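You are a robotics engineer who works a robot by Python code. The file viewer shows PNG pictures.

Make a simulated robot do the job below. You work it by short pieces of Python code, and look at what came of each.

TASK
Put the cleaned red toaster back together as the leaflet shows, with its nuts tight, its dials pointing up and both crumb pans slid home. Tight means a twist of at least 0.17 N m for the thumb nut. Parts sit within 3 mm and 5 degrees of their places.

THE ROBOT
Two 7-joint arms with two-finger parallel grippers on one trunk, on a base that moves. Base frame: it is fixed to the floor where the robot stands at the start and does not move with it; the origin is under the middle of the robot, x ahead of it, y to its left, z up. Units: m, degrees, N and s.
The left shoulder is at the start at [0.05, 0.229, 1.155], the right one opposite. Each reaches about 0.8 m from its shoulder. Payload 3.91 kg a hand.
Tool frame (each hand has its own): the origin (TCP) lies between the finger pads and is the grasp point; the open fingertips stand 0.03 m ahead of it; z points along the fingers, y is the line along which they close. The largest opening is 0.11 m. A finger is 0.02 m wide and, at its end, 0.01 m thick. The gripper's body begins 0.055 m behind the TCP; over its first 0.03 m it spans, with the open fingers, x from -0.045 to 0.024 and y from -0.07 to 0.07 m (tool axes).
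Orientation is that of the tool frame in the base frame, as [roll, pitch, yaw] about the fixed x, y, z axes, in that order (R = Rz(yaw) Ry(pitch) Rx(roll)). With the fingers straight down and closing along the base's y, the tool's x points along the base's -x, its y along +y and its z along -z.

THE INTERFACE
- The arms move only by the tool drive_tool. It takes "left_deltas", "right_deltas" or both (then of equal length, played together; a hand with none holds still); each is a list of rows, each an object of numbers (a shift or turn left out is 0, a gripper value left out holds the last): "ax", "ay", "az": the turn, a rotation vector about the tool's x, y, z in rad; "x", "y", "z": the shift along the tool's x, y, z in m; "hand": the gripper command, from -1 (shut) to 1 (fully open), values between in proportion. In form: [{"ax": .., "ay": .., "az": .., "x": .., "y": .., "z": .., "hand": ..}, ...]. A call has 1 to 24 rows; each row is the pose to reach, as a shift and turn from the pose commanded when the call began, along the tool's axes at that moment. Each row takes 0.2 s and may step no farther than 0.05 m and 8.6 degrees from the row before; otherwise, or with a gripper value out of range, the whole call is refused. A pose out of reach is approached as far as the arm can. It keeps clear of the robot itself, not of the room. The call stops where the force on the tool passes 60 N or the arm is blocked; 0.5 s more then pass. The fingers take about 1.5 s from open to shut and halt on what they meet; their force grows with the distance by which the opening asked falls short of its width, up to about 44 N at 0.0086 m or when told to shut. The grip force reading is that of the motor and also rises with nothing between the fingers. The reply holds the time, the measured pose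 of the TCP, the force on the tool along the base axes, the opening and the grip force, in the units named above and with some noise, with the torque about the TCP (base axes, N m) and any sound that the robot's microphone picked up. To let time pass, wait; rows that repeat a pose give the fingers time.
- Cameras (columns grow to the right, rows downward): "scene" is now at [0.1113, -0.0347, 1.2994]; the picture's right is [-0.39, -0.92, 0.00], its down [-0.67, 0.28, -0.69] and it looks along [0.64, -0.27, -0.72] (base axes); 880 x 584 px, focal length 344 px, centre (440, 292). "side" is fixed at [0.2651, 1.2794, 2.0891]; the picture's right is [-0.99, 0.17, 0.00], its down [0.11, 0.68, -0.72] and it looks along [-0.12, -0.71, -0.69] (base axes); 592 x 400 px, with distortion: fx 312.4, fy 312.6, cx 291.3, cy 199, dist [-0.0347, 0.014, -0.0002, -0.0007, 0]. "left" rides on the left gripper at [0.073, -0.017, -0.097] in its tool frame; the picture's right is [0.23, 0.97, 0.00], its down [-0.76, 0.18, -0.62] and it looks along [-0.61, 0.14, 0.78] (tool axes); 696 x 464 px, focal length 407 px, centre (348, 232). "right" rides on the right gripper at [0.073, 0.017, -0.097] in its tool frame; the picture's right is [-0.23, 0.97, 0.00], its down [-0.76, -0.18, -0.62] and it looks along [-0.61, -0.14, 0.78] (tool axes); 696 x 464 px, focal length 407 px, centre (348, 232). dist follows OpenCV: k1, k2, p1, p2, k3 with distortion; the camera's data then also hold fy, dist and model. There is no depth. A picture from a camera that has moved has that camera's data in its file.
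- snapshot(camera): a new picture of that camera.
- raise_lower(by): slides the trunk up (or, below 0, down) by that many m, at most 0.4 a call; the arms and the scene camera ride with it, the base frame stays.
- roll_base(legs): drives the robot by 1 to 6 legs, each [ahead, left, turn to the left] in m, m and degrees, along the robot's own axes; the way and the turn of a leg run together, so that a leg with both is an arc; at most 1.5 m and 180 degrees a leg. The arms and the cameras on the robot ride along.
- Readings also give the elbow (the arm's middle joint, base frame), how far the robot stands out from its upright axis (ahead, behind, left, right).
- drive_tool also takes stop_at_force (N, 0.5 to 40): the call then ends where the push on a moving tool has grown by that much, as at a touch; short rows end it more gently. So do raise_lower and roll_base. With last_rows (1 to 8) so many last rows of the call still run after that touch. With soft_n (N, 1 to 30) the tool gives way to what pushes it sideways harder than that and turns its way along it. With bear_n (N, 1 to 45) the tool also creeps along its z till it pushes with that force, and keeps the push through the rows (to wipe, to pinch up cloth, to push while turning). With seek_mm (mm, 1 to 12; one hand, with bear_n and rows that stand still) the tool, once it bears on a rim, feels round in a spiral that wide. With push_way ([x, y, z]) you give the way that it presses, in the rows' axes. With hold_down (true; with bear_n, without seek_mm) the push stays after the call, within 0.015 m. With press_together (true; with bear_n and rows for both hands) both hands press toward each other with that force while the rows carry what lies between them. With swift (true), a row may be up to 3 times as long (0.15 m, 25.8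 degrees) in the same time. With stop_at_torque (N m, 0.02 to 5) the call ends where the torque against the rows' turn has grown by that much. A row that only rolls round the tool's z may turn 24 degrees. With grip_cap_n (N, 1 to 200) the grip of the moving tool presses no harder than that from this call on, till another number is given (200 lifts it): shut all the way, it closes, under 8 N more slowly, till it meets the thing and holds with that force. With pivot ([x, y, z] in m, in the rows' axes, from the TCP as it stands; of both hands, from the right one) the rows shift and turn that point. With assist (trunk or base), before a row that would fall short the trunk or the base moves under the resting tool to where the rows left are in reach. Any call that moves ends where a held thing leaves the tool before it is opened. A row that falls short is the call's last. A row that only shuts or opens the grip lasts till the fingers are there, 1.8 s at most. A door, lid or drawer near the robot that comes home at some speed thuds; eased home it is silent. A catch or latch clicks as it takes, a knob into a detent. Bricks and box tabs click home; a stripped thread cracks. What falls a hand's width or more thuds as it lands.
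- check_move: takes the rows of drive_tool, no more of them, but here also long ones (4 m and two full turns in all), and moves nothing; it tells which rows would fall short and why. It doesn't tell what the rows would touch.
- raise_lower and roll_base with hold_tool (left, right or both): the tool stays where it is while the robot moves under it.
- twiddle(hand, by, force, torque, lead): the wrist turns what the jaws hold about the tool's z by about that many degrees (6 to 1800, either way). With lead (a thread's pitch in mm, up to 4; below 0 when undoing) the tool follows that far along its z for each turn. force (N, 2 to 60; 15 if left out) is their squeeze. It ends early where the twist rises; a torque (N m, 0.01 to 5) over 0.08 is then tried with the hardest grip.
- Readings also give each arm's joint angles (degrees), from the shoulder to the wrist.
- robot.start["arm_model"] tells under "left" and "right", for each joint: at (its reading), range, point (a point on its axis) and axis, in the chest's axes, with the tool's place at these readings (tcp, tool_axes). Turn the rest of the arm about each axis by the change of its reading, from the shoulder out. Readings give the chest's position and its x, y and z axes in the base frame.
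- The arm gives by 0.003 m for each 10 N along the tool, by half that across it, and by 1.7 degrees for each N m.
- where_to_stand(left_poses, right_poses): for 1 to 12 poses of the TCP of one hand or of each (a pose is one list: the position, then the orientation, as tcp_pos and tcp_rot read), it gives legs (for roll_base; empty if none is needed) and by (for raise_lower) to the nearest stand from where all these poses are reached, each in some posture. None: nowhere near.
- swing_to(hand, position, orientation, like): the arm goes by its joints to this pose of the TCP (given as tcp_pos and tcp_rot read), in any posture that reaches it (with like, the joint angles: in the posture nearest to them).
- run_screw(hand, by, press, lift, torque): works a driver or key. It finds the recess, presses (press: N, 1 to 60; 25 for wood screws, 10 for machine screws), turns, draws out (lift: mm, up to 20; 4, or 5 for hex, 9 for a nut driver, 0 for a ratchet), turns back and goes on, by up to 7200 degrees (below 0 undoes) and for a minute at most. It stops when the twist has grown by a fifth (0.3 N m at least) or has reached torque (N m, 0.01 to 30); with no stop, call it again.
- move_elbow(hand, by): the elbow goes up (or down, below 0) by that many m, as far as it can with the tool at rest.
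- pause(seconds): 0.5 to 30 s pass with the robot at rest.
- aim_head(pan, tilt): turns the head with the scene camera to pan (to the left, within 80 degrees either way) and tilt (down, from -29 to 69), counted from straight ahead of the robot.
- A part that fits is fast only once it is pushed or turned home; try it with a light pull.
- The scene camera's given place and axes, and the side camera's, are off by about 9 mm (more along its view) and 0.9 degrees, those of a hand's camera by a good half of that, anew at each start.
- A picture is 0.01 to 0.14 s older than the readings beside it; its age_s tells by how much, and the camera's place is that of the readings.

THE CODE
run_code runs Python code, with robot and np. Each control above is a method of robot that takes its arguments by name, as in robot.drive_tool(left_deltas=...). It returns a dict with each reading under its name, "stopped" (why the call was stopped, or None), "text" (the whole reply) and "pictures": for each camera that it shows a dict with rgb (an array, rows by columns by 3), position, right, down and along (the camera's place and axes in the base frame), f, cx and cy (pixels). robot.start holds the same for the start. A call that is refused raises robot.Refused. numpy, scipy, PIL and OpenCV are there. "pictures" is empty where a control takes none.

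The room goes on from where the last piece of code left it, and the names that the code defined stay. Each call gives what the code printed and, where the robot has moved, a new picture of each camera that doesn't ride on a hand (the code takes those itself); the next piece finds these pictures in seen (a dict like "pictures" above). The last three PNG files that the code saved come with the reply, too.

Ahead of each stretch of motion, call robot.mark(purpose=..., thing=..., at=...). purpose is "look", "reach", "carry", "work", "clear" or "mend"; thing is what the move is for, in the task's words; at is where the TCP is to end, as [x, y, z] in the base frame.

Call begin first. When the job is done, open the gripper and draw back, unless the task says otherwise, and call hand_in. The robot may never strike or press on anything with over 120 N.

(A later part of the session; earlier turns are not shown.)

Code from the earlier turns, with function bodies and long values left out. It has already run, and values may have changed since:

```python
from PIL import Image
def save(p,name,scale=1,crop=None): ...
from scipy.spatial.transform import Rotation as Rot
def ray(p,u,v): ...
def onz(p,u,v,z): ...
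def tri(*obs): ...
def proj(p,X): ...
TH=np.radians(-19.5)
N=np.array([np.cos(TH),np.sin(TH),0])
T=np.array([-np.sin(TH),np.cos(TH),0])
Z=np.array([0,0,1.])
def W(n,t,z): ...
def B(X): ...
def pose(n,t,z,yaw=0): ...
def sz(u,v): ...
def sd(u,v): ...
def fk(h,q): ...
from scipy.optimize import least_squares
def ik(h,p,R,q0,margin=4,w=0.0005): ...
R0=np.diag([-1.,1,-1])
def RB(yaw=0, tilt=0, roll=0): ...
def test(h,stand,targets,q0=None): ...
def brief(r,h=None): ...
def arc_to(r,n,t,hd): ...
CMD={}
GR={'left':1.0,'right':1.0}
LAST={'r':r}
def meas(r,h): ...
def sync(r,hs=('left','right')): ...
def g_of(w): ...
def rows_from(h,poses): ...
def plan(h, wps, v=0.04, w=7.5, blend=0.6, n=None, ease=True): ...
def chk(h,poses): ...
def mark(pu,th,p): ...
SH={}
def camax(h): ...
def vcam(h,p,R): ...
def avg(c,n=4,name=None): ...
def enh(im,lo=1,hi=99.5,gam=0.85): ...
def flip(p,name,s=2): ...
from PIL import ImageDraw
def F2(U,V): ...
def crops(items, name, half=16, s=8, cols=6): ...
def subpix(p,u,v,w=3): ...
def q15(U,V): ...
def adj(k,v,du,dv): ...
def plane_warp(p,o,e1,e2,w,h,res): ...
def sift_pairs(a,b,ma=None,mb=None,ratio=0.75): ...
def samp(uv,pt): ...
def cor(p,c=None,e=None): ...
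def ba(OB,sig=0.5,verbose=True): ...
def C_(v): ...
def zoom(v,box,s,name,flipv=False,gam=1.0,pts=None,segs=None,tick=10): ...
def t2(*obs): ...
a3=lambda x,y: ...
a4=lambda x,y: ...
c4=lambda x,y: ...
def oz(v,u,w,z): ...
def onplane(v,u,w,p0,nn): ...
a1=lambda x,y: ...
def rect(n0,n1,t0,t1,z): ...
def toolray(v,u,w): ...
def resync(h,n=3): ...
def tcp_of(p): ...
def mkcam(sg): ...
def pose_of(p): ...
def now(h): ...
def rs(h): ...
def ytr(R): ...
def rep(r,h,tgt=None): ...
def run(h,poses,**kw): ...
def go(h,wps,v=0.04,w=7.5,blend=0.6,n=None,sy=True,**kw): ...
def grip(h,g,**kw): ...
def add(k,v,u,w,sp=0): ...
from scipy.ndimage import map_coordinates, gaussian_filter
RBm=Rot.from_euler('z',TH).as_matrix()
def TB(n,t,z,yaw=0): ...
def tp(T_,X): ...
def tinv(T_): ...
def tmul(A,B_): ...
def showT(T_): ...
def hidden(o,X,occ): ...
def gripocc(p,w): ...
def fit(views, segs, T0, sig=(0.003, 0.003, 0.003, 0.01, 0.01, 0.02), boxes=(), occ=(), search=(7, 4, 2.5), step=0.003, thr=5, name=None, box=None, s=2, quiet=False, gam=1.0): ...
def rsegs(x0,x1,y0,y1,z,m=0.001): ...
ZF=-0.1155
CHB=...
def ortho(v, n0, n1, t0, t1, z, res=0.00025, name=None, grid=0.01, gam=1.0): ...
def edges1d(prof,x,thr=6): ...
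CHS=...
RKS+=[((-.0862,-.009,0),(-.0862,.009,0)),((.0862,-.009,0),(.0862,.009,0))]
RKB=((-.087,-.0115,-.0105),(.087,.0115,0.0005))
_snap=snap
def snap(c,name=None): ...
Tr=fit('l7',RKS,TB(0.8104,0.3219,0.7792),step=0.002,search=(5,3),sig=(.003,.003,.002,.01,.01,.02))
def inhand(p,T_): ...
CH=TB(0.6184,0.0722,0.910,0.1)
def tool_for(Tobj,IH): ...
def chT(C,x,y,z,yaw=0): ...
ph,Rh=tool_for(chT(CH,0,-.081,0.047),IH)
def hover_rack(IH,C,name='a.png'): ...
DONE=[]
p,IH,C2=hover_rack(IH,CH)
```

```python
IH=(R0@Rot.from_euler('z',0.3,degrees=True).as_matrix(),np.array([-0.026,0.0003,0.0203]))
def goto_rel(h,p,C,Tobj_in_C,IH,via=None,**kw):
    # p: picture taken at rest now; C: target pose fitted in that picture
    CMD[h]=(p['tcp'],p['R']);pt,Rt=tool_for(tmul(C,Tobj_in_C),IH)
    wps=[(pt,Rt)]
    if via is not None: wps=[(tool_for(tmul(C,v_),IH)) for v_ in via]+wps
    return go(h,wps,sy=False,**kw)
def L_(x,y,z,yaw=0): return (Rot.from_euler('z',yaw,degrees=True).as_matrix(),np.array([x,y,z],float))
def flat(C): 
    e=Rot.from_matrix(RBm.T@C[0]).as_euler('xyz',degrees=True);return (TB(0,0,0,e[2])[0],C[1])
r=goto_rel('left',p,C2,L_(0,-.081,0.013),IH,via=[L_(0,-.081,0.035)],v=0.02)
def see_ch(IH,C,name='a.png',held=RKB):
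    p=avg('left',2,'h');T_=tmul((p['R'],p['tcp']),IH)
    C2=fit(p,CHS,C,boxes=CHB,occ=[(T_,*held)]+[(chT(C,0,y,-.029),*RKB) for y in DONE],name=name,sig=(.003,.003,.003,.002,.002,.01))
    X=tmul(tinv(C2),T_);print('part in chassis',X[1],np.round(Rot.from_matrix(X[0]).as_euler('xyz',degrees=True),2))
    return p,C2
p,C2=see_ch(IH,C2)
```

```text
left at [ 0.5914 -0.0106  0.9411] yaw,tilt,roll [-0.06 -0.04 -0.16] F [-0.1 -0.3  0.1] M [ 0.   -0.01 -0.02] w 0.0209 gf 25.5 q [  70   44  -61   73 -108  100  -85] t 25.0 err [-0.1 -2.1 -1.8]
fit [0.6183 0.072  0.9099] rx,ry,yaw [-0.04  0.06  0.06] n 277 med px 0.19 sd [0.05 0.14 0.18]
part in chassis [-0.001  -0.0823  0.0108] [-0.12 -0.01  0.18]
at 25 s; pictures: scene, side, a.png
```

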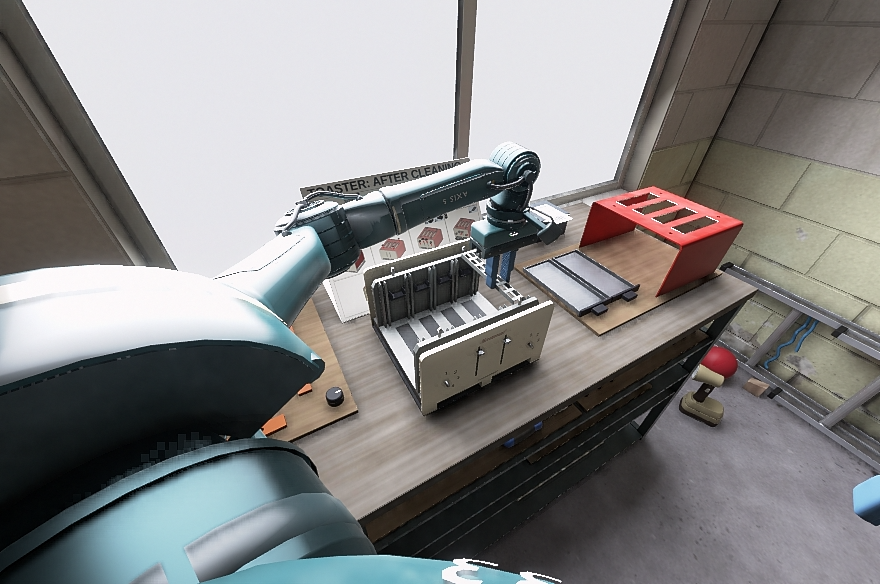

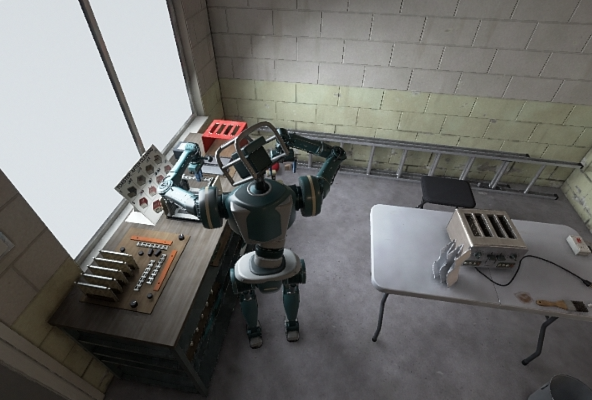

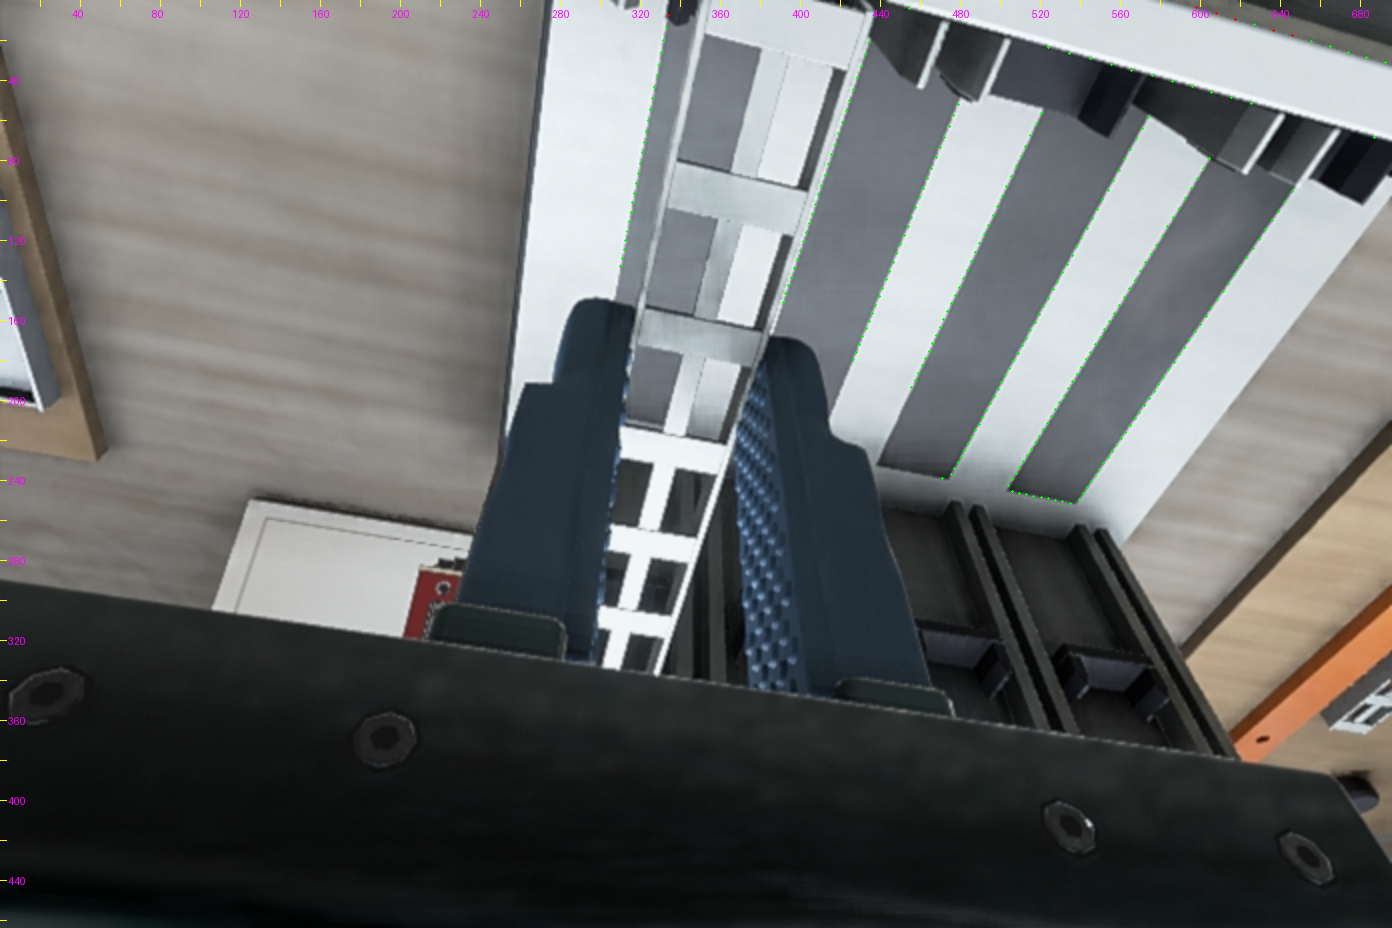

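```python
r=goto_rel('left',p,C2,L_(0,-.081,-0.031),IH,via=[L_(0,-.081,0.008)],v=0.005,blend=0.2,stop_at_force=3)
p,C2=see_ch(IH,C2)
T_=fit(p,RKS,tmul((p['R'],p['tcp']),IH),step=0.002,search=(5,3),sig=(.002,.002,.002,.02,.02,.02));print(tmul(tinv(C2),T_)[1])
sc=snap('scene');zoom(sc,(440,220,580,340),6,'b.png',tick=0)
```

```text
left at [ 0.592  -0.0103  0.9018] yaw,tilt,roll [-0.46 -0.09 -0.2 ] F [ 1.  -0.3 -0.5] M [0.01 0.03 0.05] w 0.0209 gf 25.5 q [  67   44  -62   72 -109   95  -86] t 27.7 err [-0.4 -1.1  2.5]
  > stopped in row 10 (left hand): the force on the tool changed by as much as was asked; the commanded pose now lies on the row's line, as far along as the tool got
fit [0.6181 0.0711 0.9099] rx,ry,yaw [-0.07  0.06  0.05] n 245 med px 0.15 sd [0.05 0.13 0.15]
part in chassis [-0.0002 -0.0814 -0.0285] [-0.12  0.02 -0.22]
fit [ 0.6175 -0.01    0.8807] rx,ry,yaw [-0.99 -0.45 -0.43] n 89 med px 0.22 sd [0.19 0.07 0.26]
[-0.0006 -0.0811 -0.0292]
at 28 s; pictures: scene, side, a.png, b.png
```

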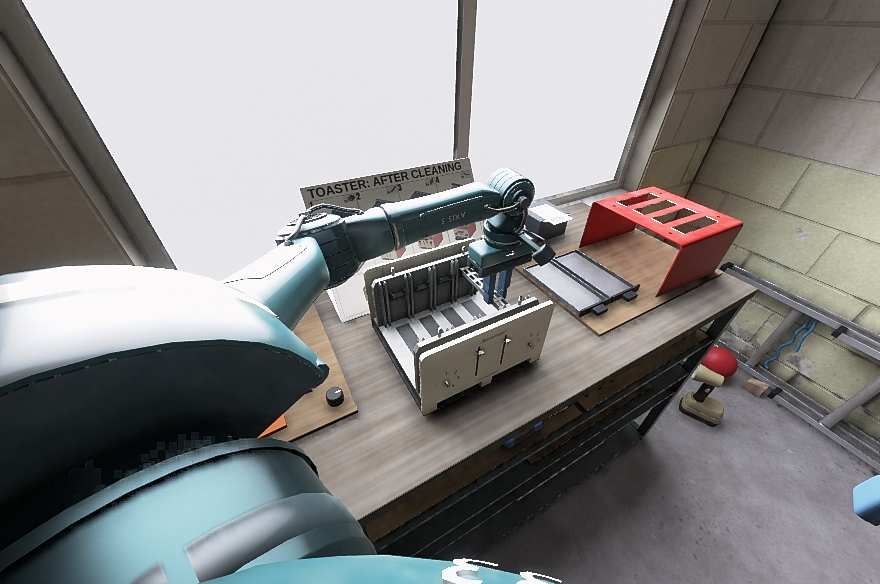

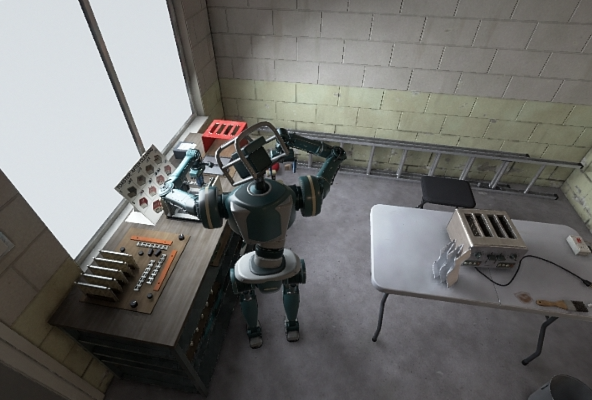

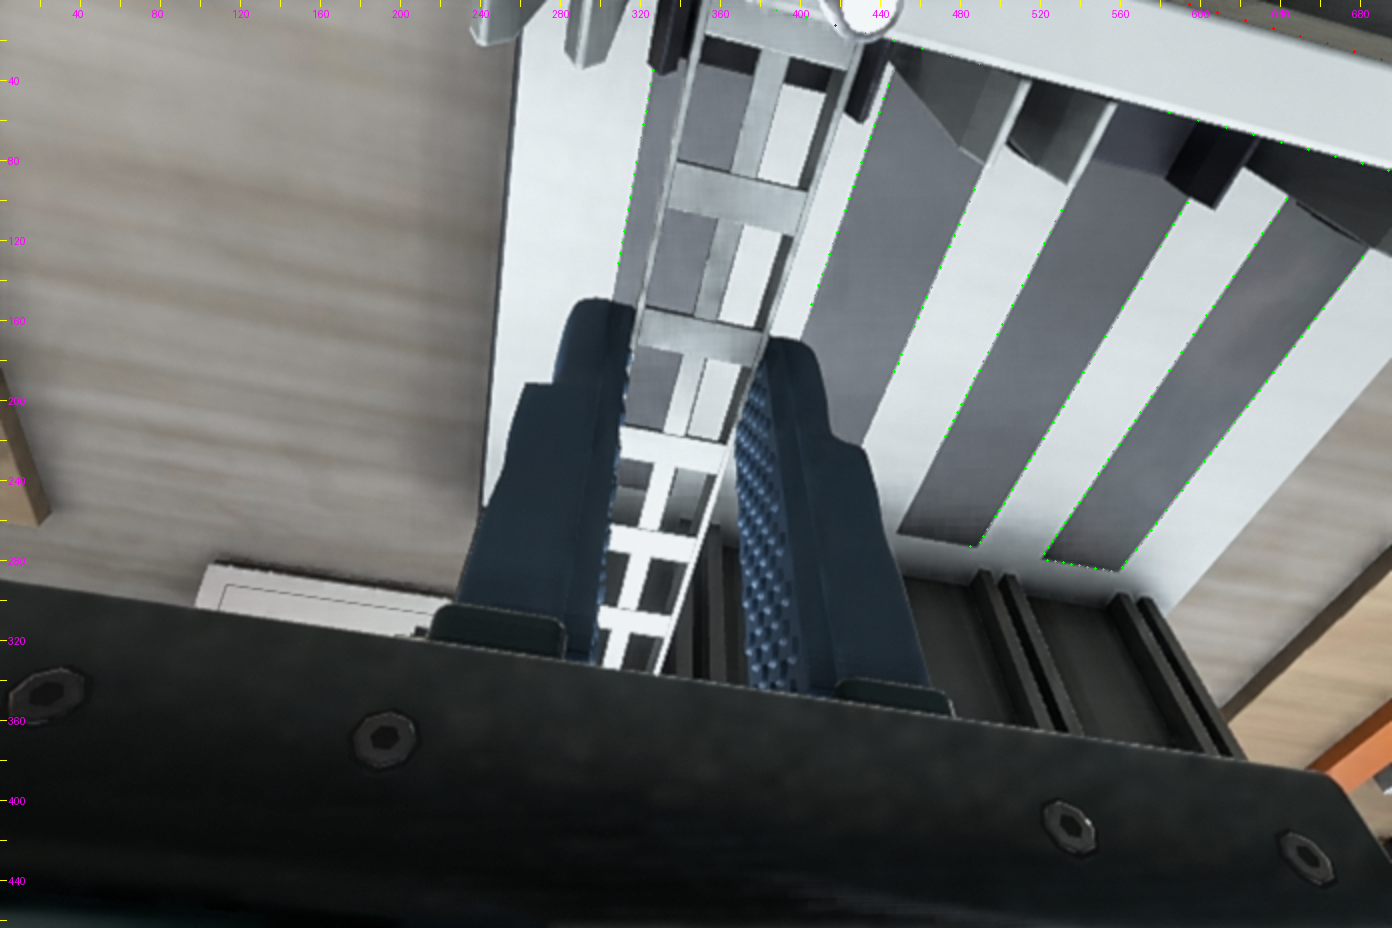

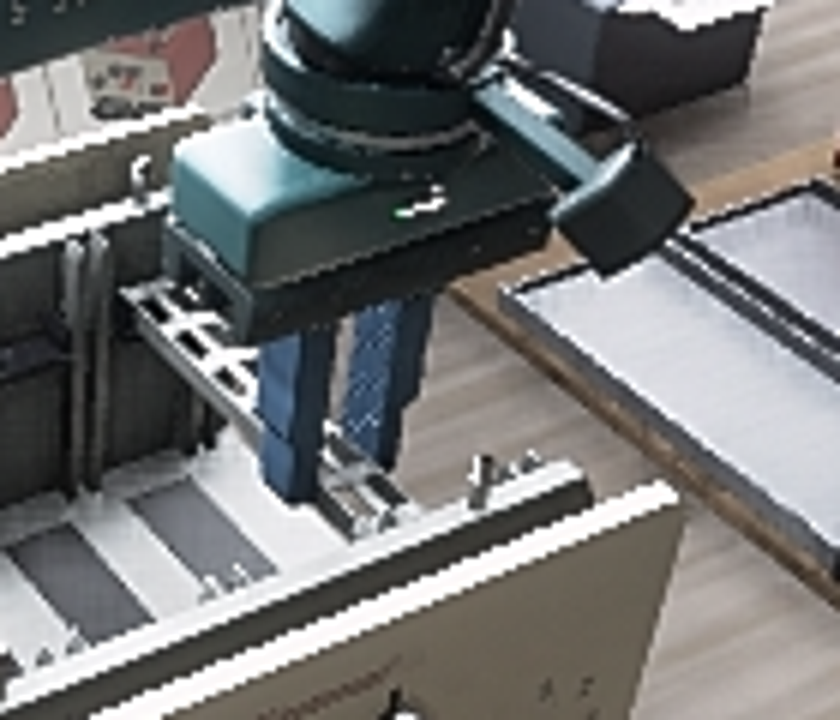

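```python
ortho('l4',0.55,0.80,0.29,0.56,0.7792,0.0003,'a.png',0.02)
ortho('l5',0.68,0.92,0.29,0.58,0.7792,0.0003,'b.png',0.02)
fit(['l5','l1'],RKS,TB(0.7254,0.4062,0.7792),step=0.002,search=(5,3),sig=(.003,.003,.001,.003,.003,.02))
```

```text
fit [0.7256 0.406  0.7786] rx,ry,yaw [ 0.02 -0.13  0.15] n 199 med px 0.28 sd [0.09 0.1  0.24]
at 28 s; pictures: a.png, b.png
```

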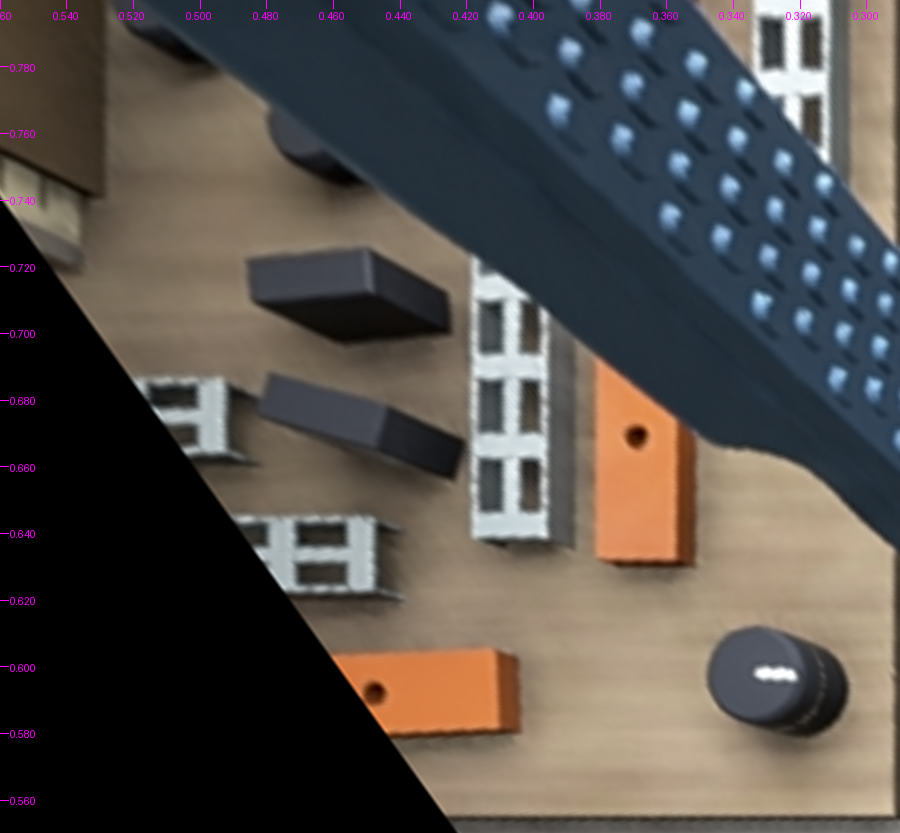

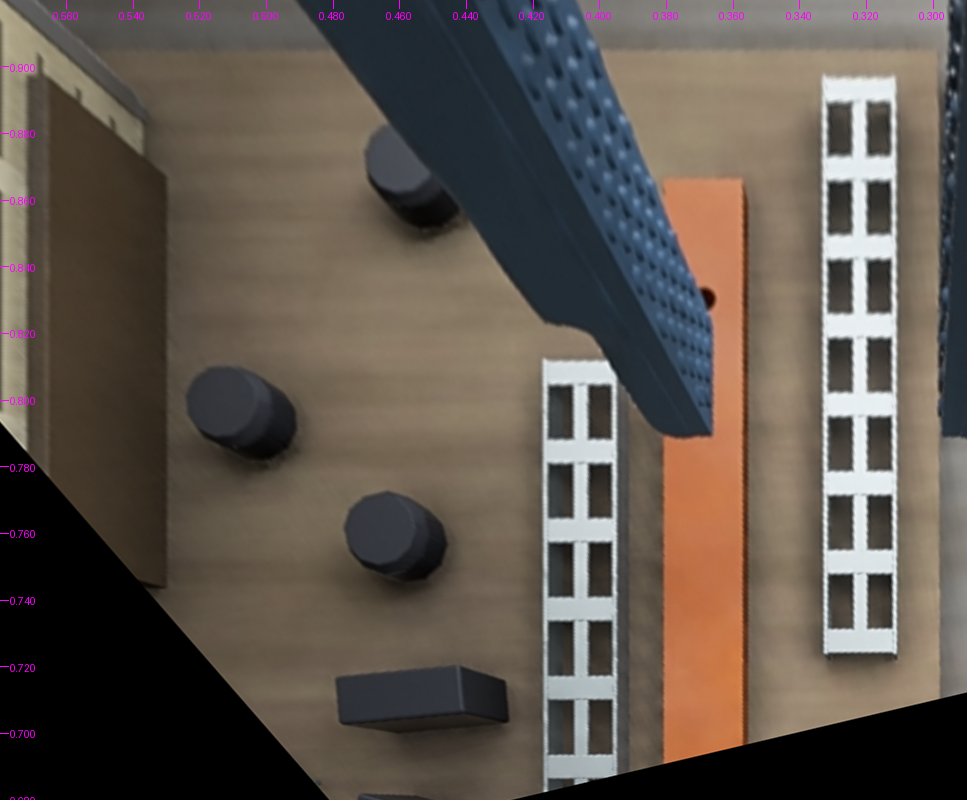

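```python
def plan(h,wps,v=0.04,w=7.5,blend=0.6,n=None,ease=True):
    p0,Ra=CMD[h];K=[(p0,Ra,GR[h])]
    for wp in wps:
        p,R,g=(list(wp)+[None,None])[:3]
        K.append((np.array(p,float),K[-1][1] if R is None else R,K[-1][2] if g is None else g))
    L=[max(np.linalg.norm(b[0]-a[0])/v,np.degrees(np.linalg.norm(Rot.from_matrix(a[1].T@b[1]).as_rotvec()))/w,1e-6) for a,b in zip(K,K[1:])]
    C=np.r_[0,np.cumsum(L)];tot=C[-1]
    def at(s):
        s=np.clip(s,0,tot);i=min(np.searchsorted(C,s,side='right')-1,len(L)-1);f=(s-C[i])/L[i];a,b=K[i],K[i+1]
        return a[0]+f*(b[0]-a[0]),a[1]@Rot.from_rotvec(f*Rot.from_matrix(a[1].T@b[1]).as_rotvec()).as_matrix(),a[2]+f*(b[2]-a[2])
    e=ease and tot>1 and v>=0.012 and n is None
    m=n or int(np.ceil(tot+(1.95 if e else 0)-1e-6));m=max(m,1)
    wt=np.ones(m)
    if e and m>=4: wt[0]=0.55;wt[-2]=0.45;wt[-1]=0.05
    ss=np.cumsum(wt)/wt.sum()*tot;out=[]
    for s in ss:
        p,R,g=at(s);b=min(blend,s,tot-s)
        if b>0: p=np.mean([at(s+e_)[0] for e_ in np.linspace(-b,b,7)],0)
        out.append((p,R,g))
    return out
def run(h,poses,**kw):
    k=int(np.ceil(len(poses)/24));sz=int(np.ceil(len(poses)/k))
    for i in range(0,len(poses),sz):
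        ch=poses[i:i+sz]
        r=robot.drive_tool(**{h+'_deltas':rows_from(h,ch)},**kw)
        LAST['r']=r;GR[h]=ch[-1][2];CMD[h]=(ch[-1][0],ch[-1][1])
        if r['stopped']: break
    p,R=rep(r,h,poses[-1][0])
    if r['stopped'] or any(k in kw for k in('bear_n','soft_n','seek_mm')) or np.linalg.norm(p-poses[-1][0])>0.01: CMD[h]=(p,R)
    return r
def up(h,dz): return now(h)[0]+Z*dz
mark('clear','bread rack 1',up('left',0.07))
r=grip('left',g_of(0.032));DONE.append(-.081)
mark('reach','bread rack 2',W(0.735,0.409,0.80))
r=go('left',[(up('left',0.085),RB()),(W(0.66,0.25,0.99),RB()),(W(0.735,0.409,0.90),RB()),(W(0.735,0.409,0.83),RB())],blend=0.8)
p=avg('left',2,'h');Tr=fit(p,RKS,TB(0.7256,0.406,0.779),step=0.002,search=(6,3),sig=(.003,.003,.001,.003,.003,.02),name='a.png')
```

```text
left at [ 0.592  -0.0104  0.9018] yaw,tilt,roll [-0.45 -0.09 -0.2 ] F [-0.3 -0.3 -0.5] M [-0.02  0.02  0.01] w 0.0319 gf 0.0 q [  67   44  -62   72 -109   95  -86] t 28.2 
left at [0.736  0.4089 0.8325] yaw,tilt,roll [0.04 0.14 0.3 ] F [ 0.7 -0.4 -0.4] M [-0.   -0.02  0.01] w 0.0319 gf 0.1 q [  52  110  -91   99  -82   51 -122] t 32.2 err [ 1.  -0.1  2.5]
fit [0.7251 0.4053 0.7796] rx,ry,yaw [-0.01  0.03  0.12] n 118 med px 0.13 sd [0.12 0.05 0.3 ]
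at 32 s; pictures: scene, side, a.png
```

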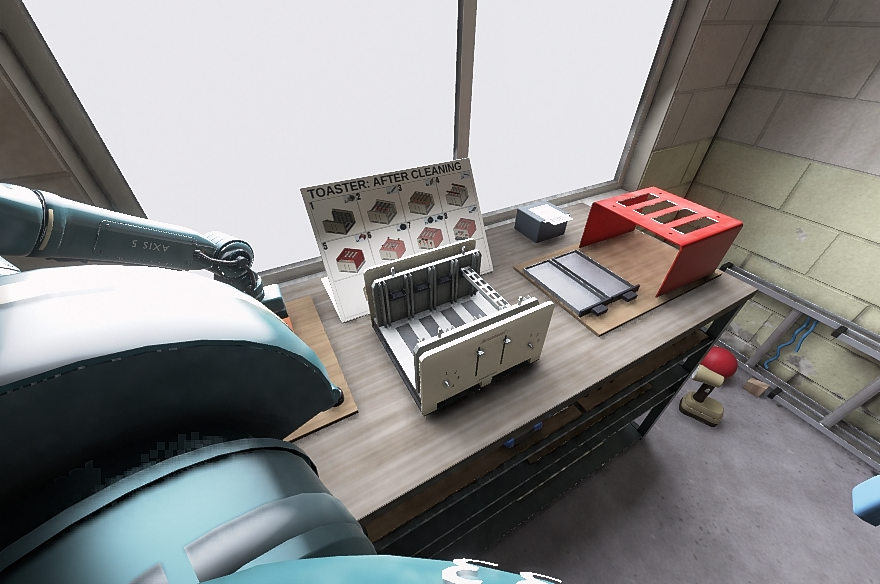

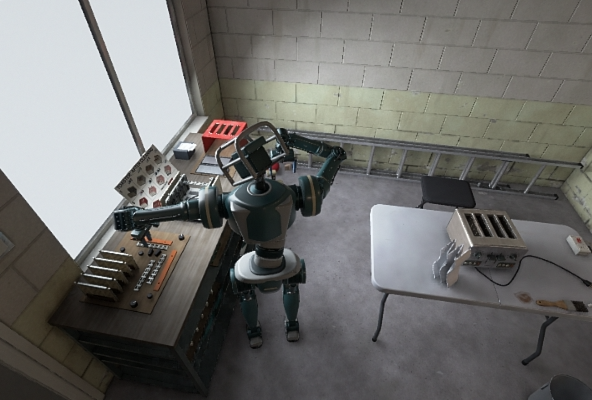

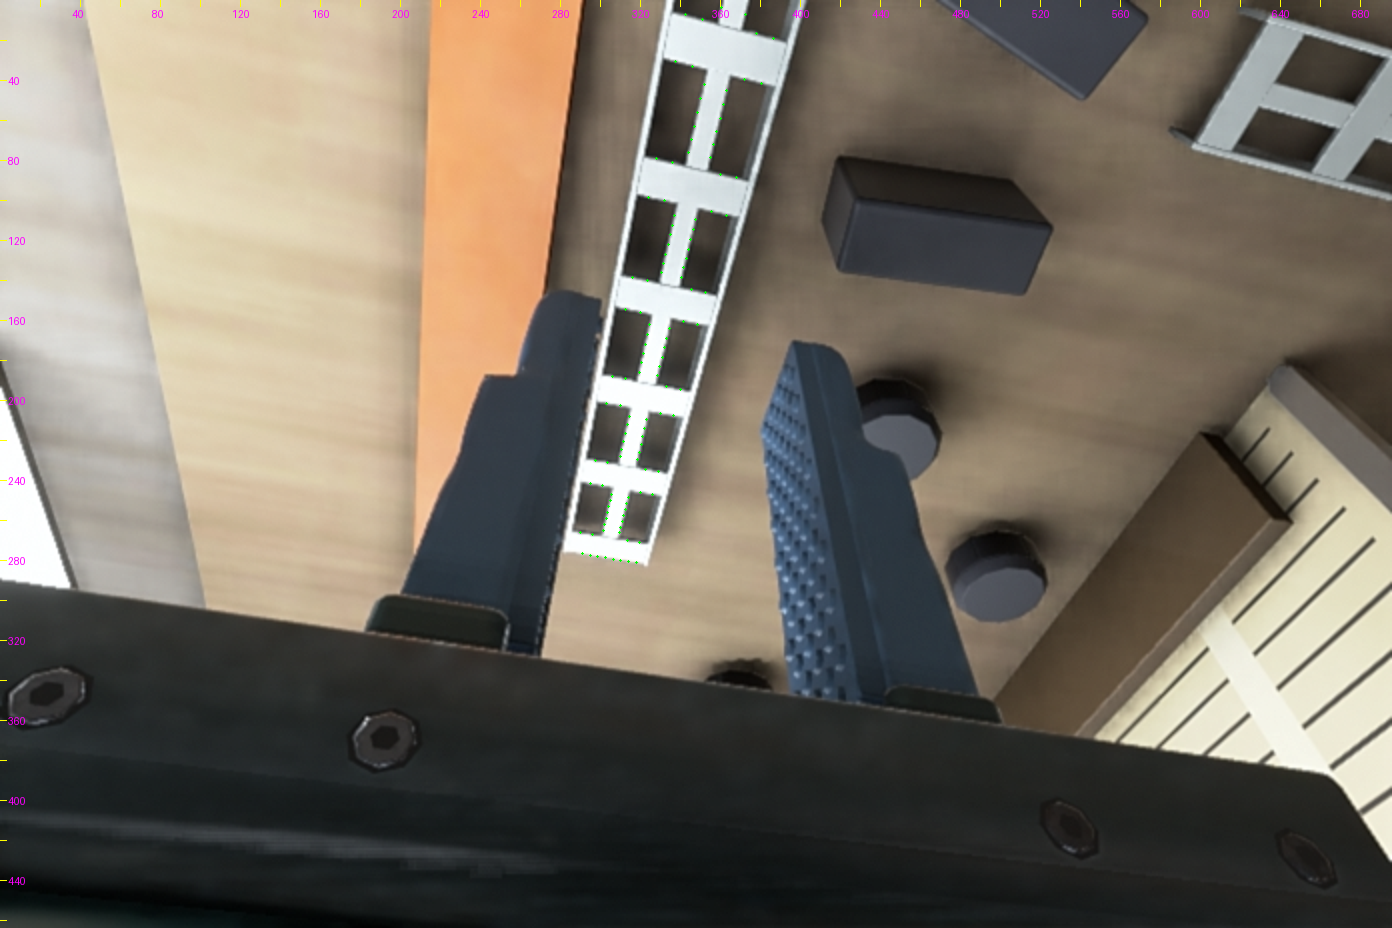

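```python
I_=lambda x,y,z:(R0,np.array([x,y,z],float))
def fit_inhand(Tr,name=None):
    p=avg('left',2,'g');T_=fit(p,RKS,Tr,step=0.002,search=(9,5,3),sig=(.002,.003,.0008,.005,.005,.02),name=name)
    IH=inhand(p,T_);print('in hand',IH[1],np.round(np.degrees(Rot.from_matrix(R0.T@IH[0]).as_rotvec()),2));return IH
r=goto_rel('left',p,flat(Tr),L_(0,0,0),I_(0.010,-0.003,0.0222),v=0.006,stop_at_force=3)
if not r['stopped']:
    pt,Rt=CMD['left'];r=run('left',[(pt-T*0.0015,Rt,g_of(0.028)),(pt-T*0.003,Rt,g_of(0.024))]);r=grip('left',-1)
    IH=fit_inhand(Tr,'b.png')
    ph,Rh=tool_for(chT(CH,0,-.027,0.03),IH)
    mark('carry','bread rack 2',tool_for(chT(CH,0,-.027,-0.029),IH)[0])
    r=go('left',[(up('left',0.05),RB()),(W(0.69,0.33,0.985),RB()),(ph+Z*0.028,Rh),(ph,Rh)],blend=0.8)
    p,C2=see_ch(IH,CH)
```

```text
left at [0.7337 0.4091 0.8   ] yaw,tilt,roll [ 0.07 -0.13 -0.17] F [ 0.5 -0.5  1.1] M [ 0.    0.02 -0.01] w 0.0319 gf 0.0 q [  50  106  -95   96  -82   46 -123] t 33.9 err [-1.4  0.9 -1.8]
left at [0.7346 0.4063 0.8007] yaw,tilt,roll [ 0.09 -0.26 -0.1 ] F [-0.6  0.7  0.5] M [ 0.02 -0.   -0.01] w 0.0236 gf 0.6 q [  50  106  -94   97  -82   46 -122] t 34.6 err [-0.4  1.  -1. ]
left at [0.7351 0.4067 0.8002] yaw,tilt,roll [ 0.12 -0.08 -0.14] F [0.5 0.3 1. ] M [ 0.02 -0.   -0.01] w 0.0209 gf 21.8 q [  50  106  -94   96  -82   46 -122] t 35.4 
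fit [0.7255 0.407  0.7789] rx,ry,yaw [-0.02  0.13  0.08] n 89 med px 0.16 sd [0.15 0.05 0.32]
in hand [0.0096 0.0004 0.0213] [ 0.12  0.05 -0.04]
left at [0.6975 0.3388 0.965 ] yaw,tilt,roll [-0.09  0.07 -0.09] F [-0.2 -0.2  0.1] M [-0.03 -0.02  0.01] w 0.0002 gf 6.6 q [  55  113  -67  112  -81   77 -109] t 37.1 err [ 69.4 293.9   3.7]
  > stopped in row 7 (left hand): the held thing left the tool; the commanded pose is now the measured one
fit [0.6184 0.0722 0.91  ] rx,ry,yaw [0.  0.  0.1] n 0 med px None sd [3. 3. 3.]
part in chassis [0.0699 0.2668 0.0337] [ 0.02 -0.03 -0.23]
at 37 s; pictures: scene, side, b.png, a.png
```

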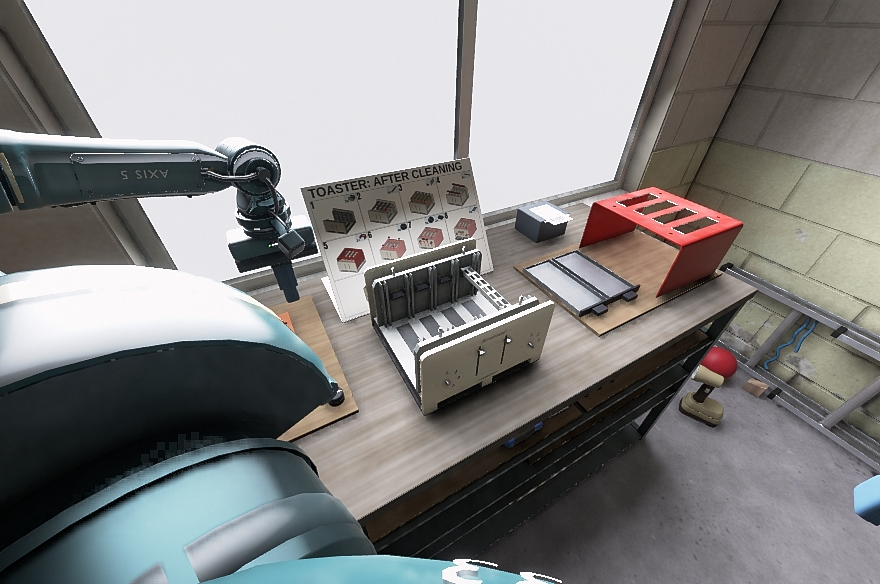

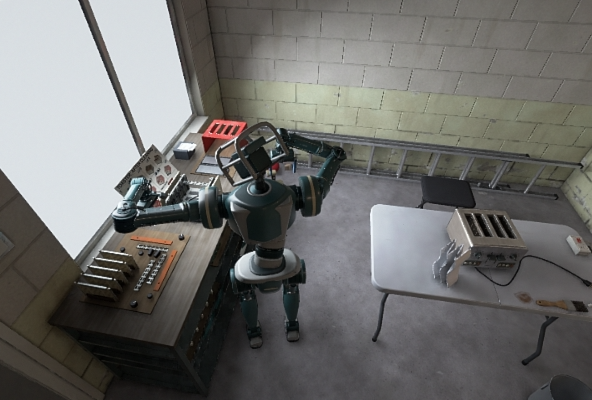

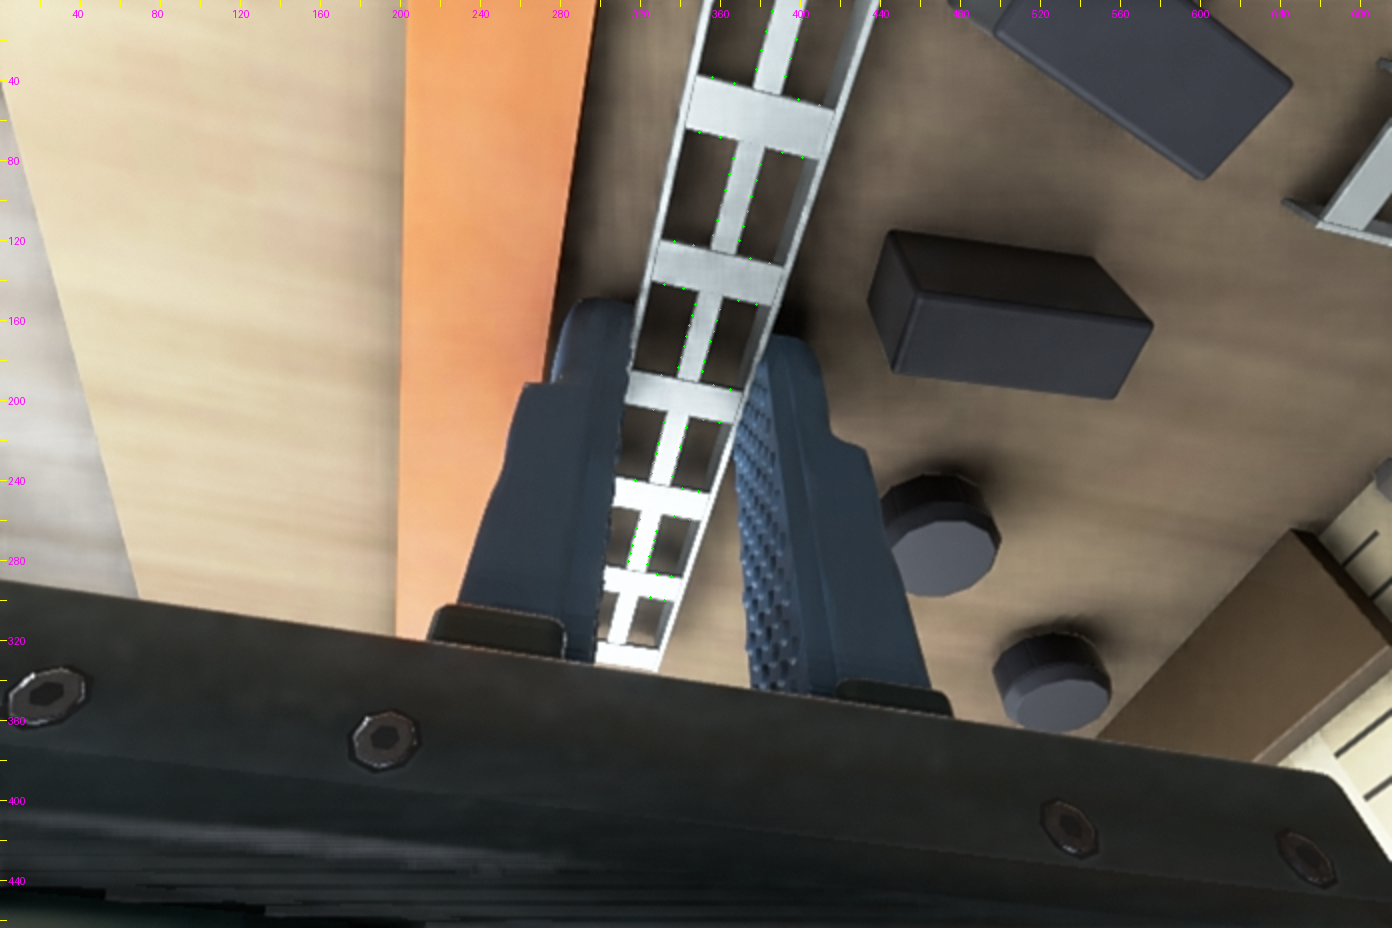

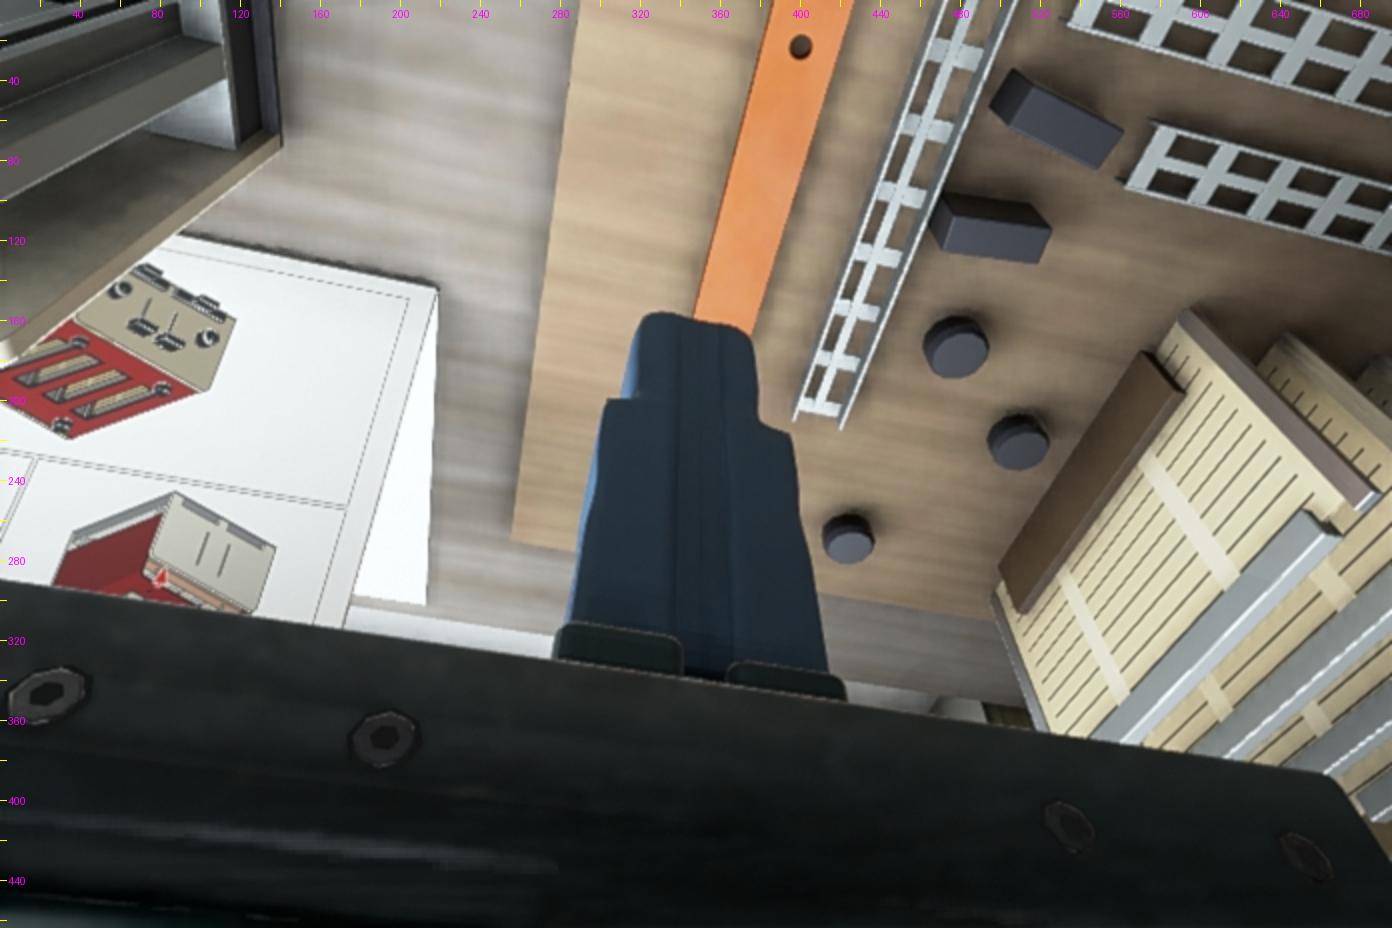

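```python
print(LAST['r']['text'])
SH['m1']=p
ortho(p,0.63,0.85,0.35,0.50,0.779,0.0002,'a.png',0.02)
zoom(p,(380,0,560,230),5,'b.png')
```

```text
clock: 37.1
left_tcp_pos: [0.7681, 0.0878, 0.966]
left_tcp_rot: [-179.8, 0.1, 160.5]
left_force: [-0.2, -0.1, 0.1]
left_moment: [-0.04, -0.01, 0.01]
left_grip_width: 0.0002
left_finger_force: 6.6
left_joint angles: [55.4, 113.2, -66.9, 111.5, -81.2, 76.7, -109.3]
left_elbow: [0.7509, 0.3794, 1.2231]
right_tcp_pos: [0.0927, 0.0249, 1.1094]
right_tcp_rot: [179.9, 0.2, 89.7]
right_force: [-0.9, 0.4, 0.0]
right_moment: [-0.03, 0.02, -0.02]
right_grip_width: 0.1099
right_finger_force: 0.0
right_joint angles: [89.9, 37.6, -59.1, 123.5, -71.9, 115.2, -90.0]
right_elbow: [-0.1783, 0.0454, 1.1671]
left joints allow a turn about the tool's z of: [60.0, -280.0]
trunk travel left (down, up): [-0.375, 0.128]
robot x, y, heading: [0.2261, 0.3514, -90.4]
stands out: [0.377, 0.295, 0.59, 0.474]
chest position: [0.2297, 0.3506, 1.1556]
chest axes: [[-0.0029, -1.0, 0.0011], [1.0, -0.0029, -0.0003], [0.0003, 0.0011, 1.0]]
head pan, tilt: [41.9, 39.9]
stopped in row 7 (left hand): the held thing left the tool; the commanded pose is now the measured one
at 37 s; pictures: a.png, b.png
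```

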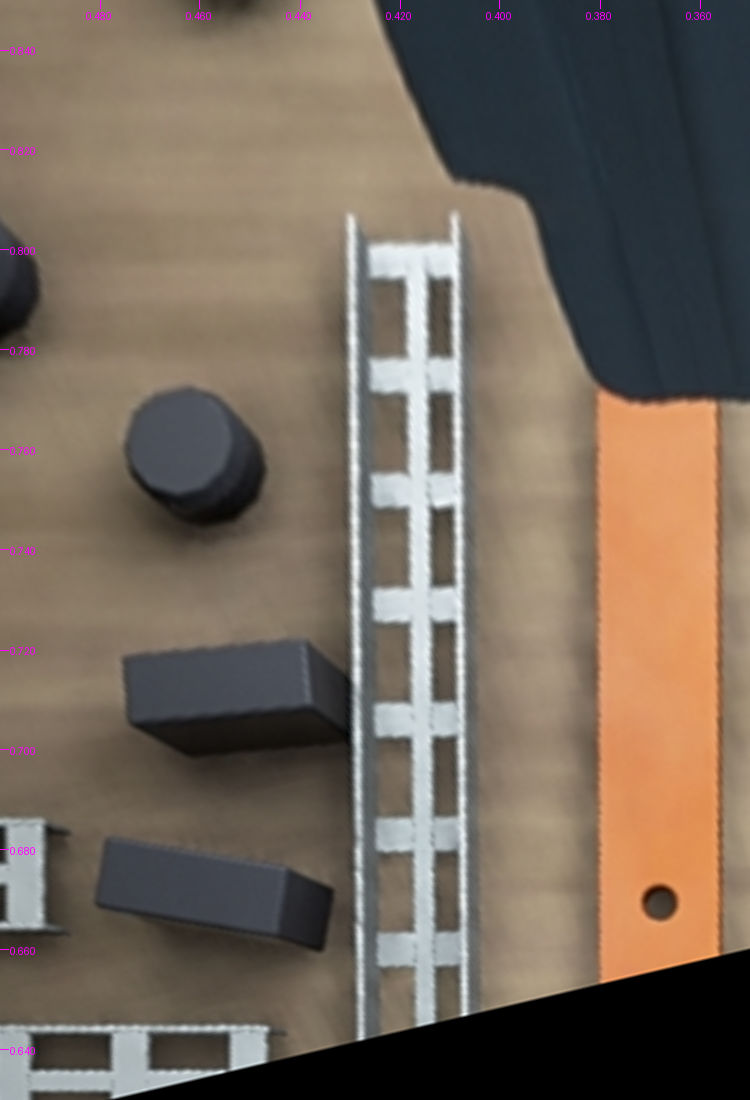

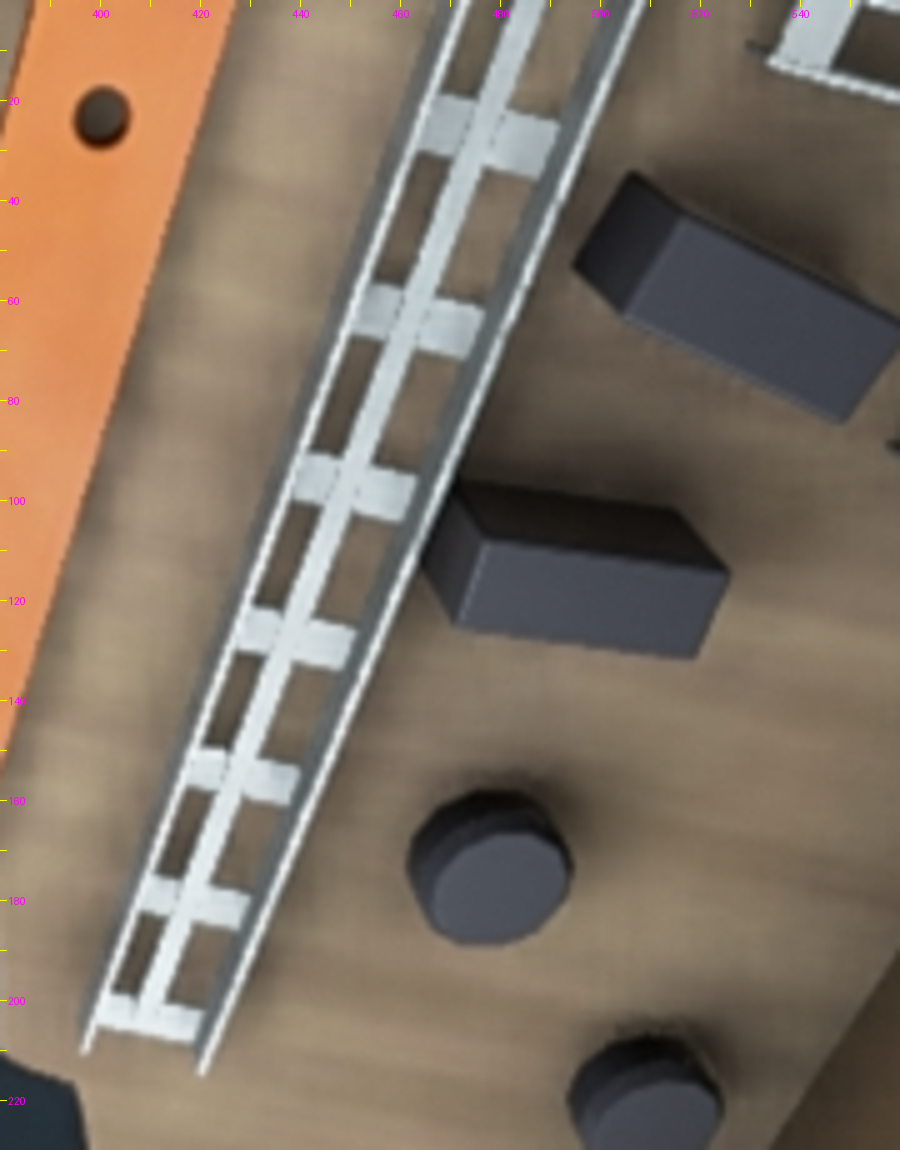

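```python
def Rax(z,x):
    z=np.array(z,float);z/=np.linalg.norm(z);x=np.array(x,float);x=x-z*(x@z);x/=np.linalg.norm(x)
    return RBm@np.array([x,np.cross(z,x),z]).T
def iktest(h,targets,q=None):
    r=LAST['r'];C=np.array(r['chest position']);Rc=np.array(r['chest axes']).T
    q=np.array(r[h+'_joint angles']) if q is None else q
    for p,R in targets:
        q,e=ik(h,Rc.T@(p-C),Rc.T@R,q);print(f'err {e:.4f}',np.round(q),'elbow',np.round(B(Rc@fk(h,q)[2][3]+C),2))
    return q
rs('right')
for nm,x0 in[('cam up',(0,0,1)),('cam down',(0,0,-1))]:
    Rh1=Rax((1,0,0),x0);ph1=W(0.47,0.045,1.0)
    ps=plan('right',[(ph1,Rh1)]);print(nm,len(ps));q=iktest('right',[(a,b) for a,b,_ in ps[::4]]+[(ph1,Rh1)]);chk('right',ps)
```

```text
cam up 20
err 0.0000 [ 91.  38. -62. 122. -71. 111. -89.] elbow [-0.18 -0.01  1.17]
err 0.0000 [ 82.  33. -62. 112. -73.  93. -77.] elbow [-0.16 -0.02  1.13]
err 0.0000 [ 71.  27. -61. 106. -78.  72. -65.] elbow [-0.13 -0.01  1.07]
err 0.0000 [ 59.  20. -61. 101. -88.  49. -51.] elbow [-0.1   0.01  1.01]
err 0.0000 [  44.    5.  -57.   91. -110.   29.  -34.] elbow [-0.03  0.07  0.94]
err 0.0000 [  37.   -4.  -54.   85. -120.   22.  -29.] elbow [-0.    0.11  0.92]
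check: every row is in reach
cam down 17
err 0.0000 [ 91.  38. -62. 124. -75. 111. -92.] elbow [-0.18 -0.02  1.17]
err 0.0000 [  85.   31.  -66.  129. -103.   92. -102.] elbow [-0.14 -0.02  1.14]
err 0.0000 [  75.   24.  -75.  125. -135.   67. -112.] elbow [-0.11 -0.02  1.09]
err 0.0000 [  61.   15.  -77.  107. -160.   34. -128.] elbow [-0.07  0.01  1.01]
err 0.0000 [  55.    5.  -76.   85. -160.    7. -146.] elbow [-0.02  0.04  0.98]
err 0.0000 [  55.    5.  -76.   85. -160.    7. -146.] elbow [-0.02  0.04  0.98]
check: every row is in reach
at 37 s; pictures: scene, side
```

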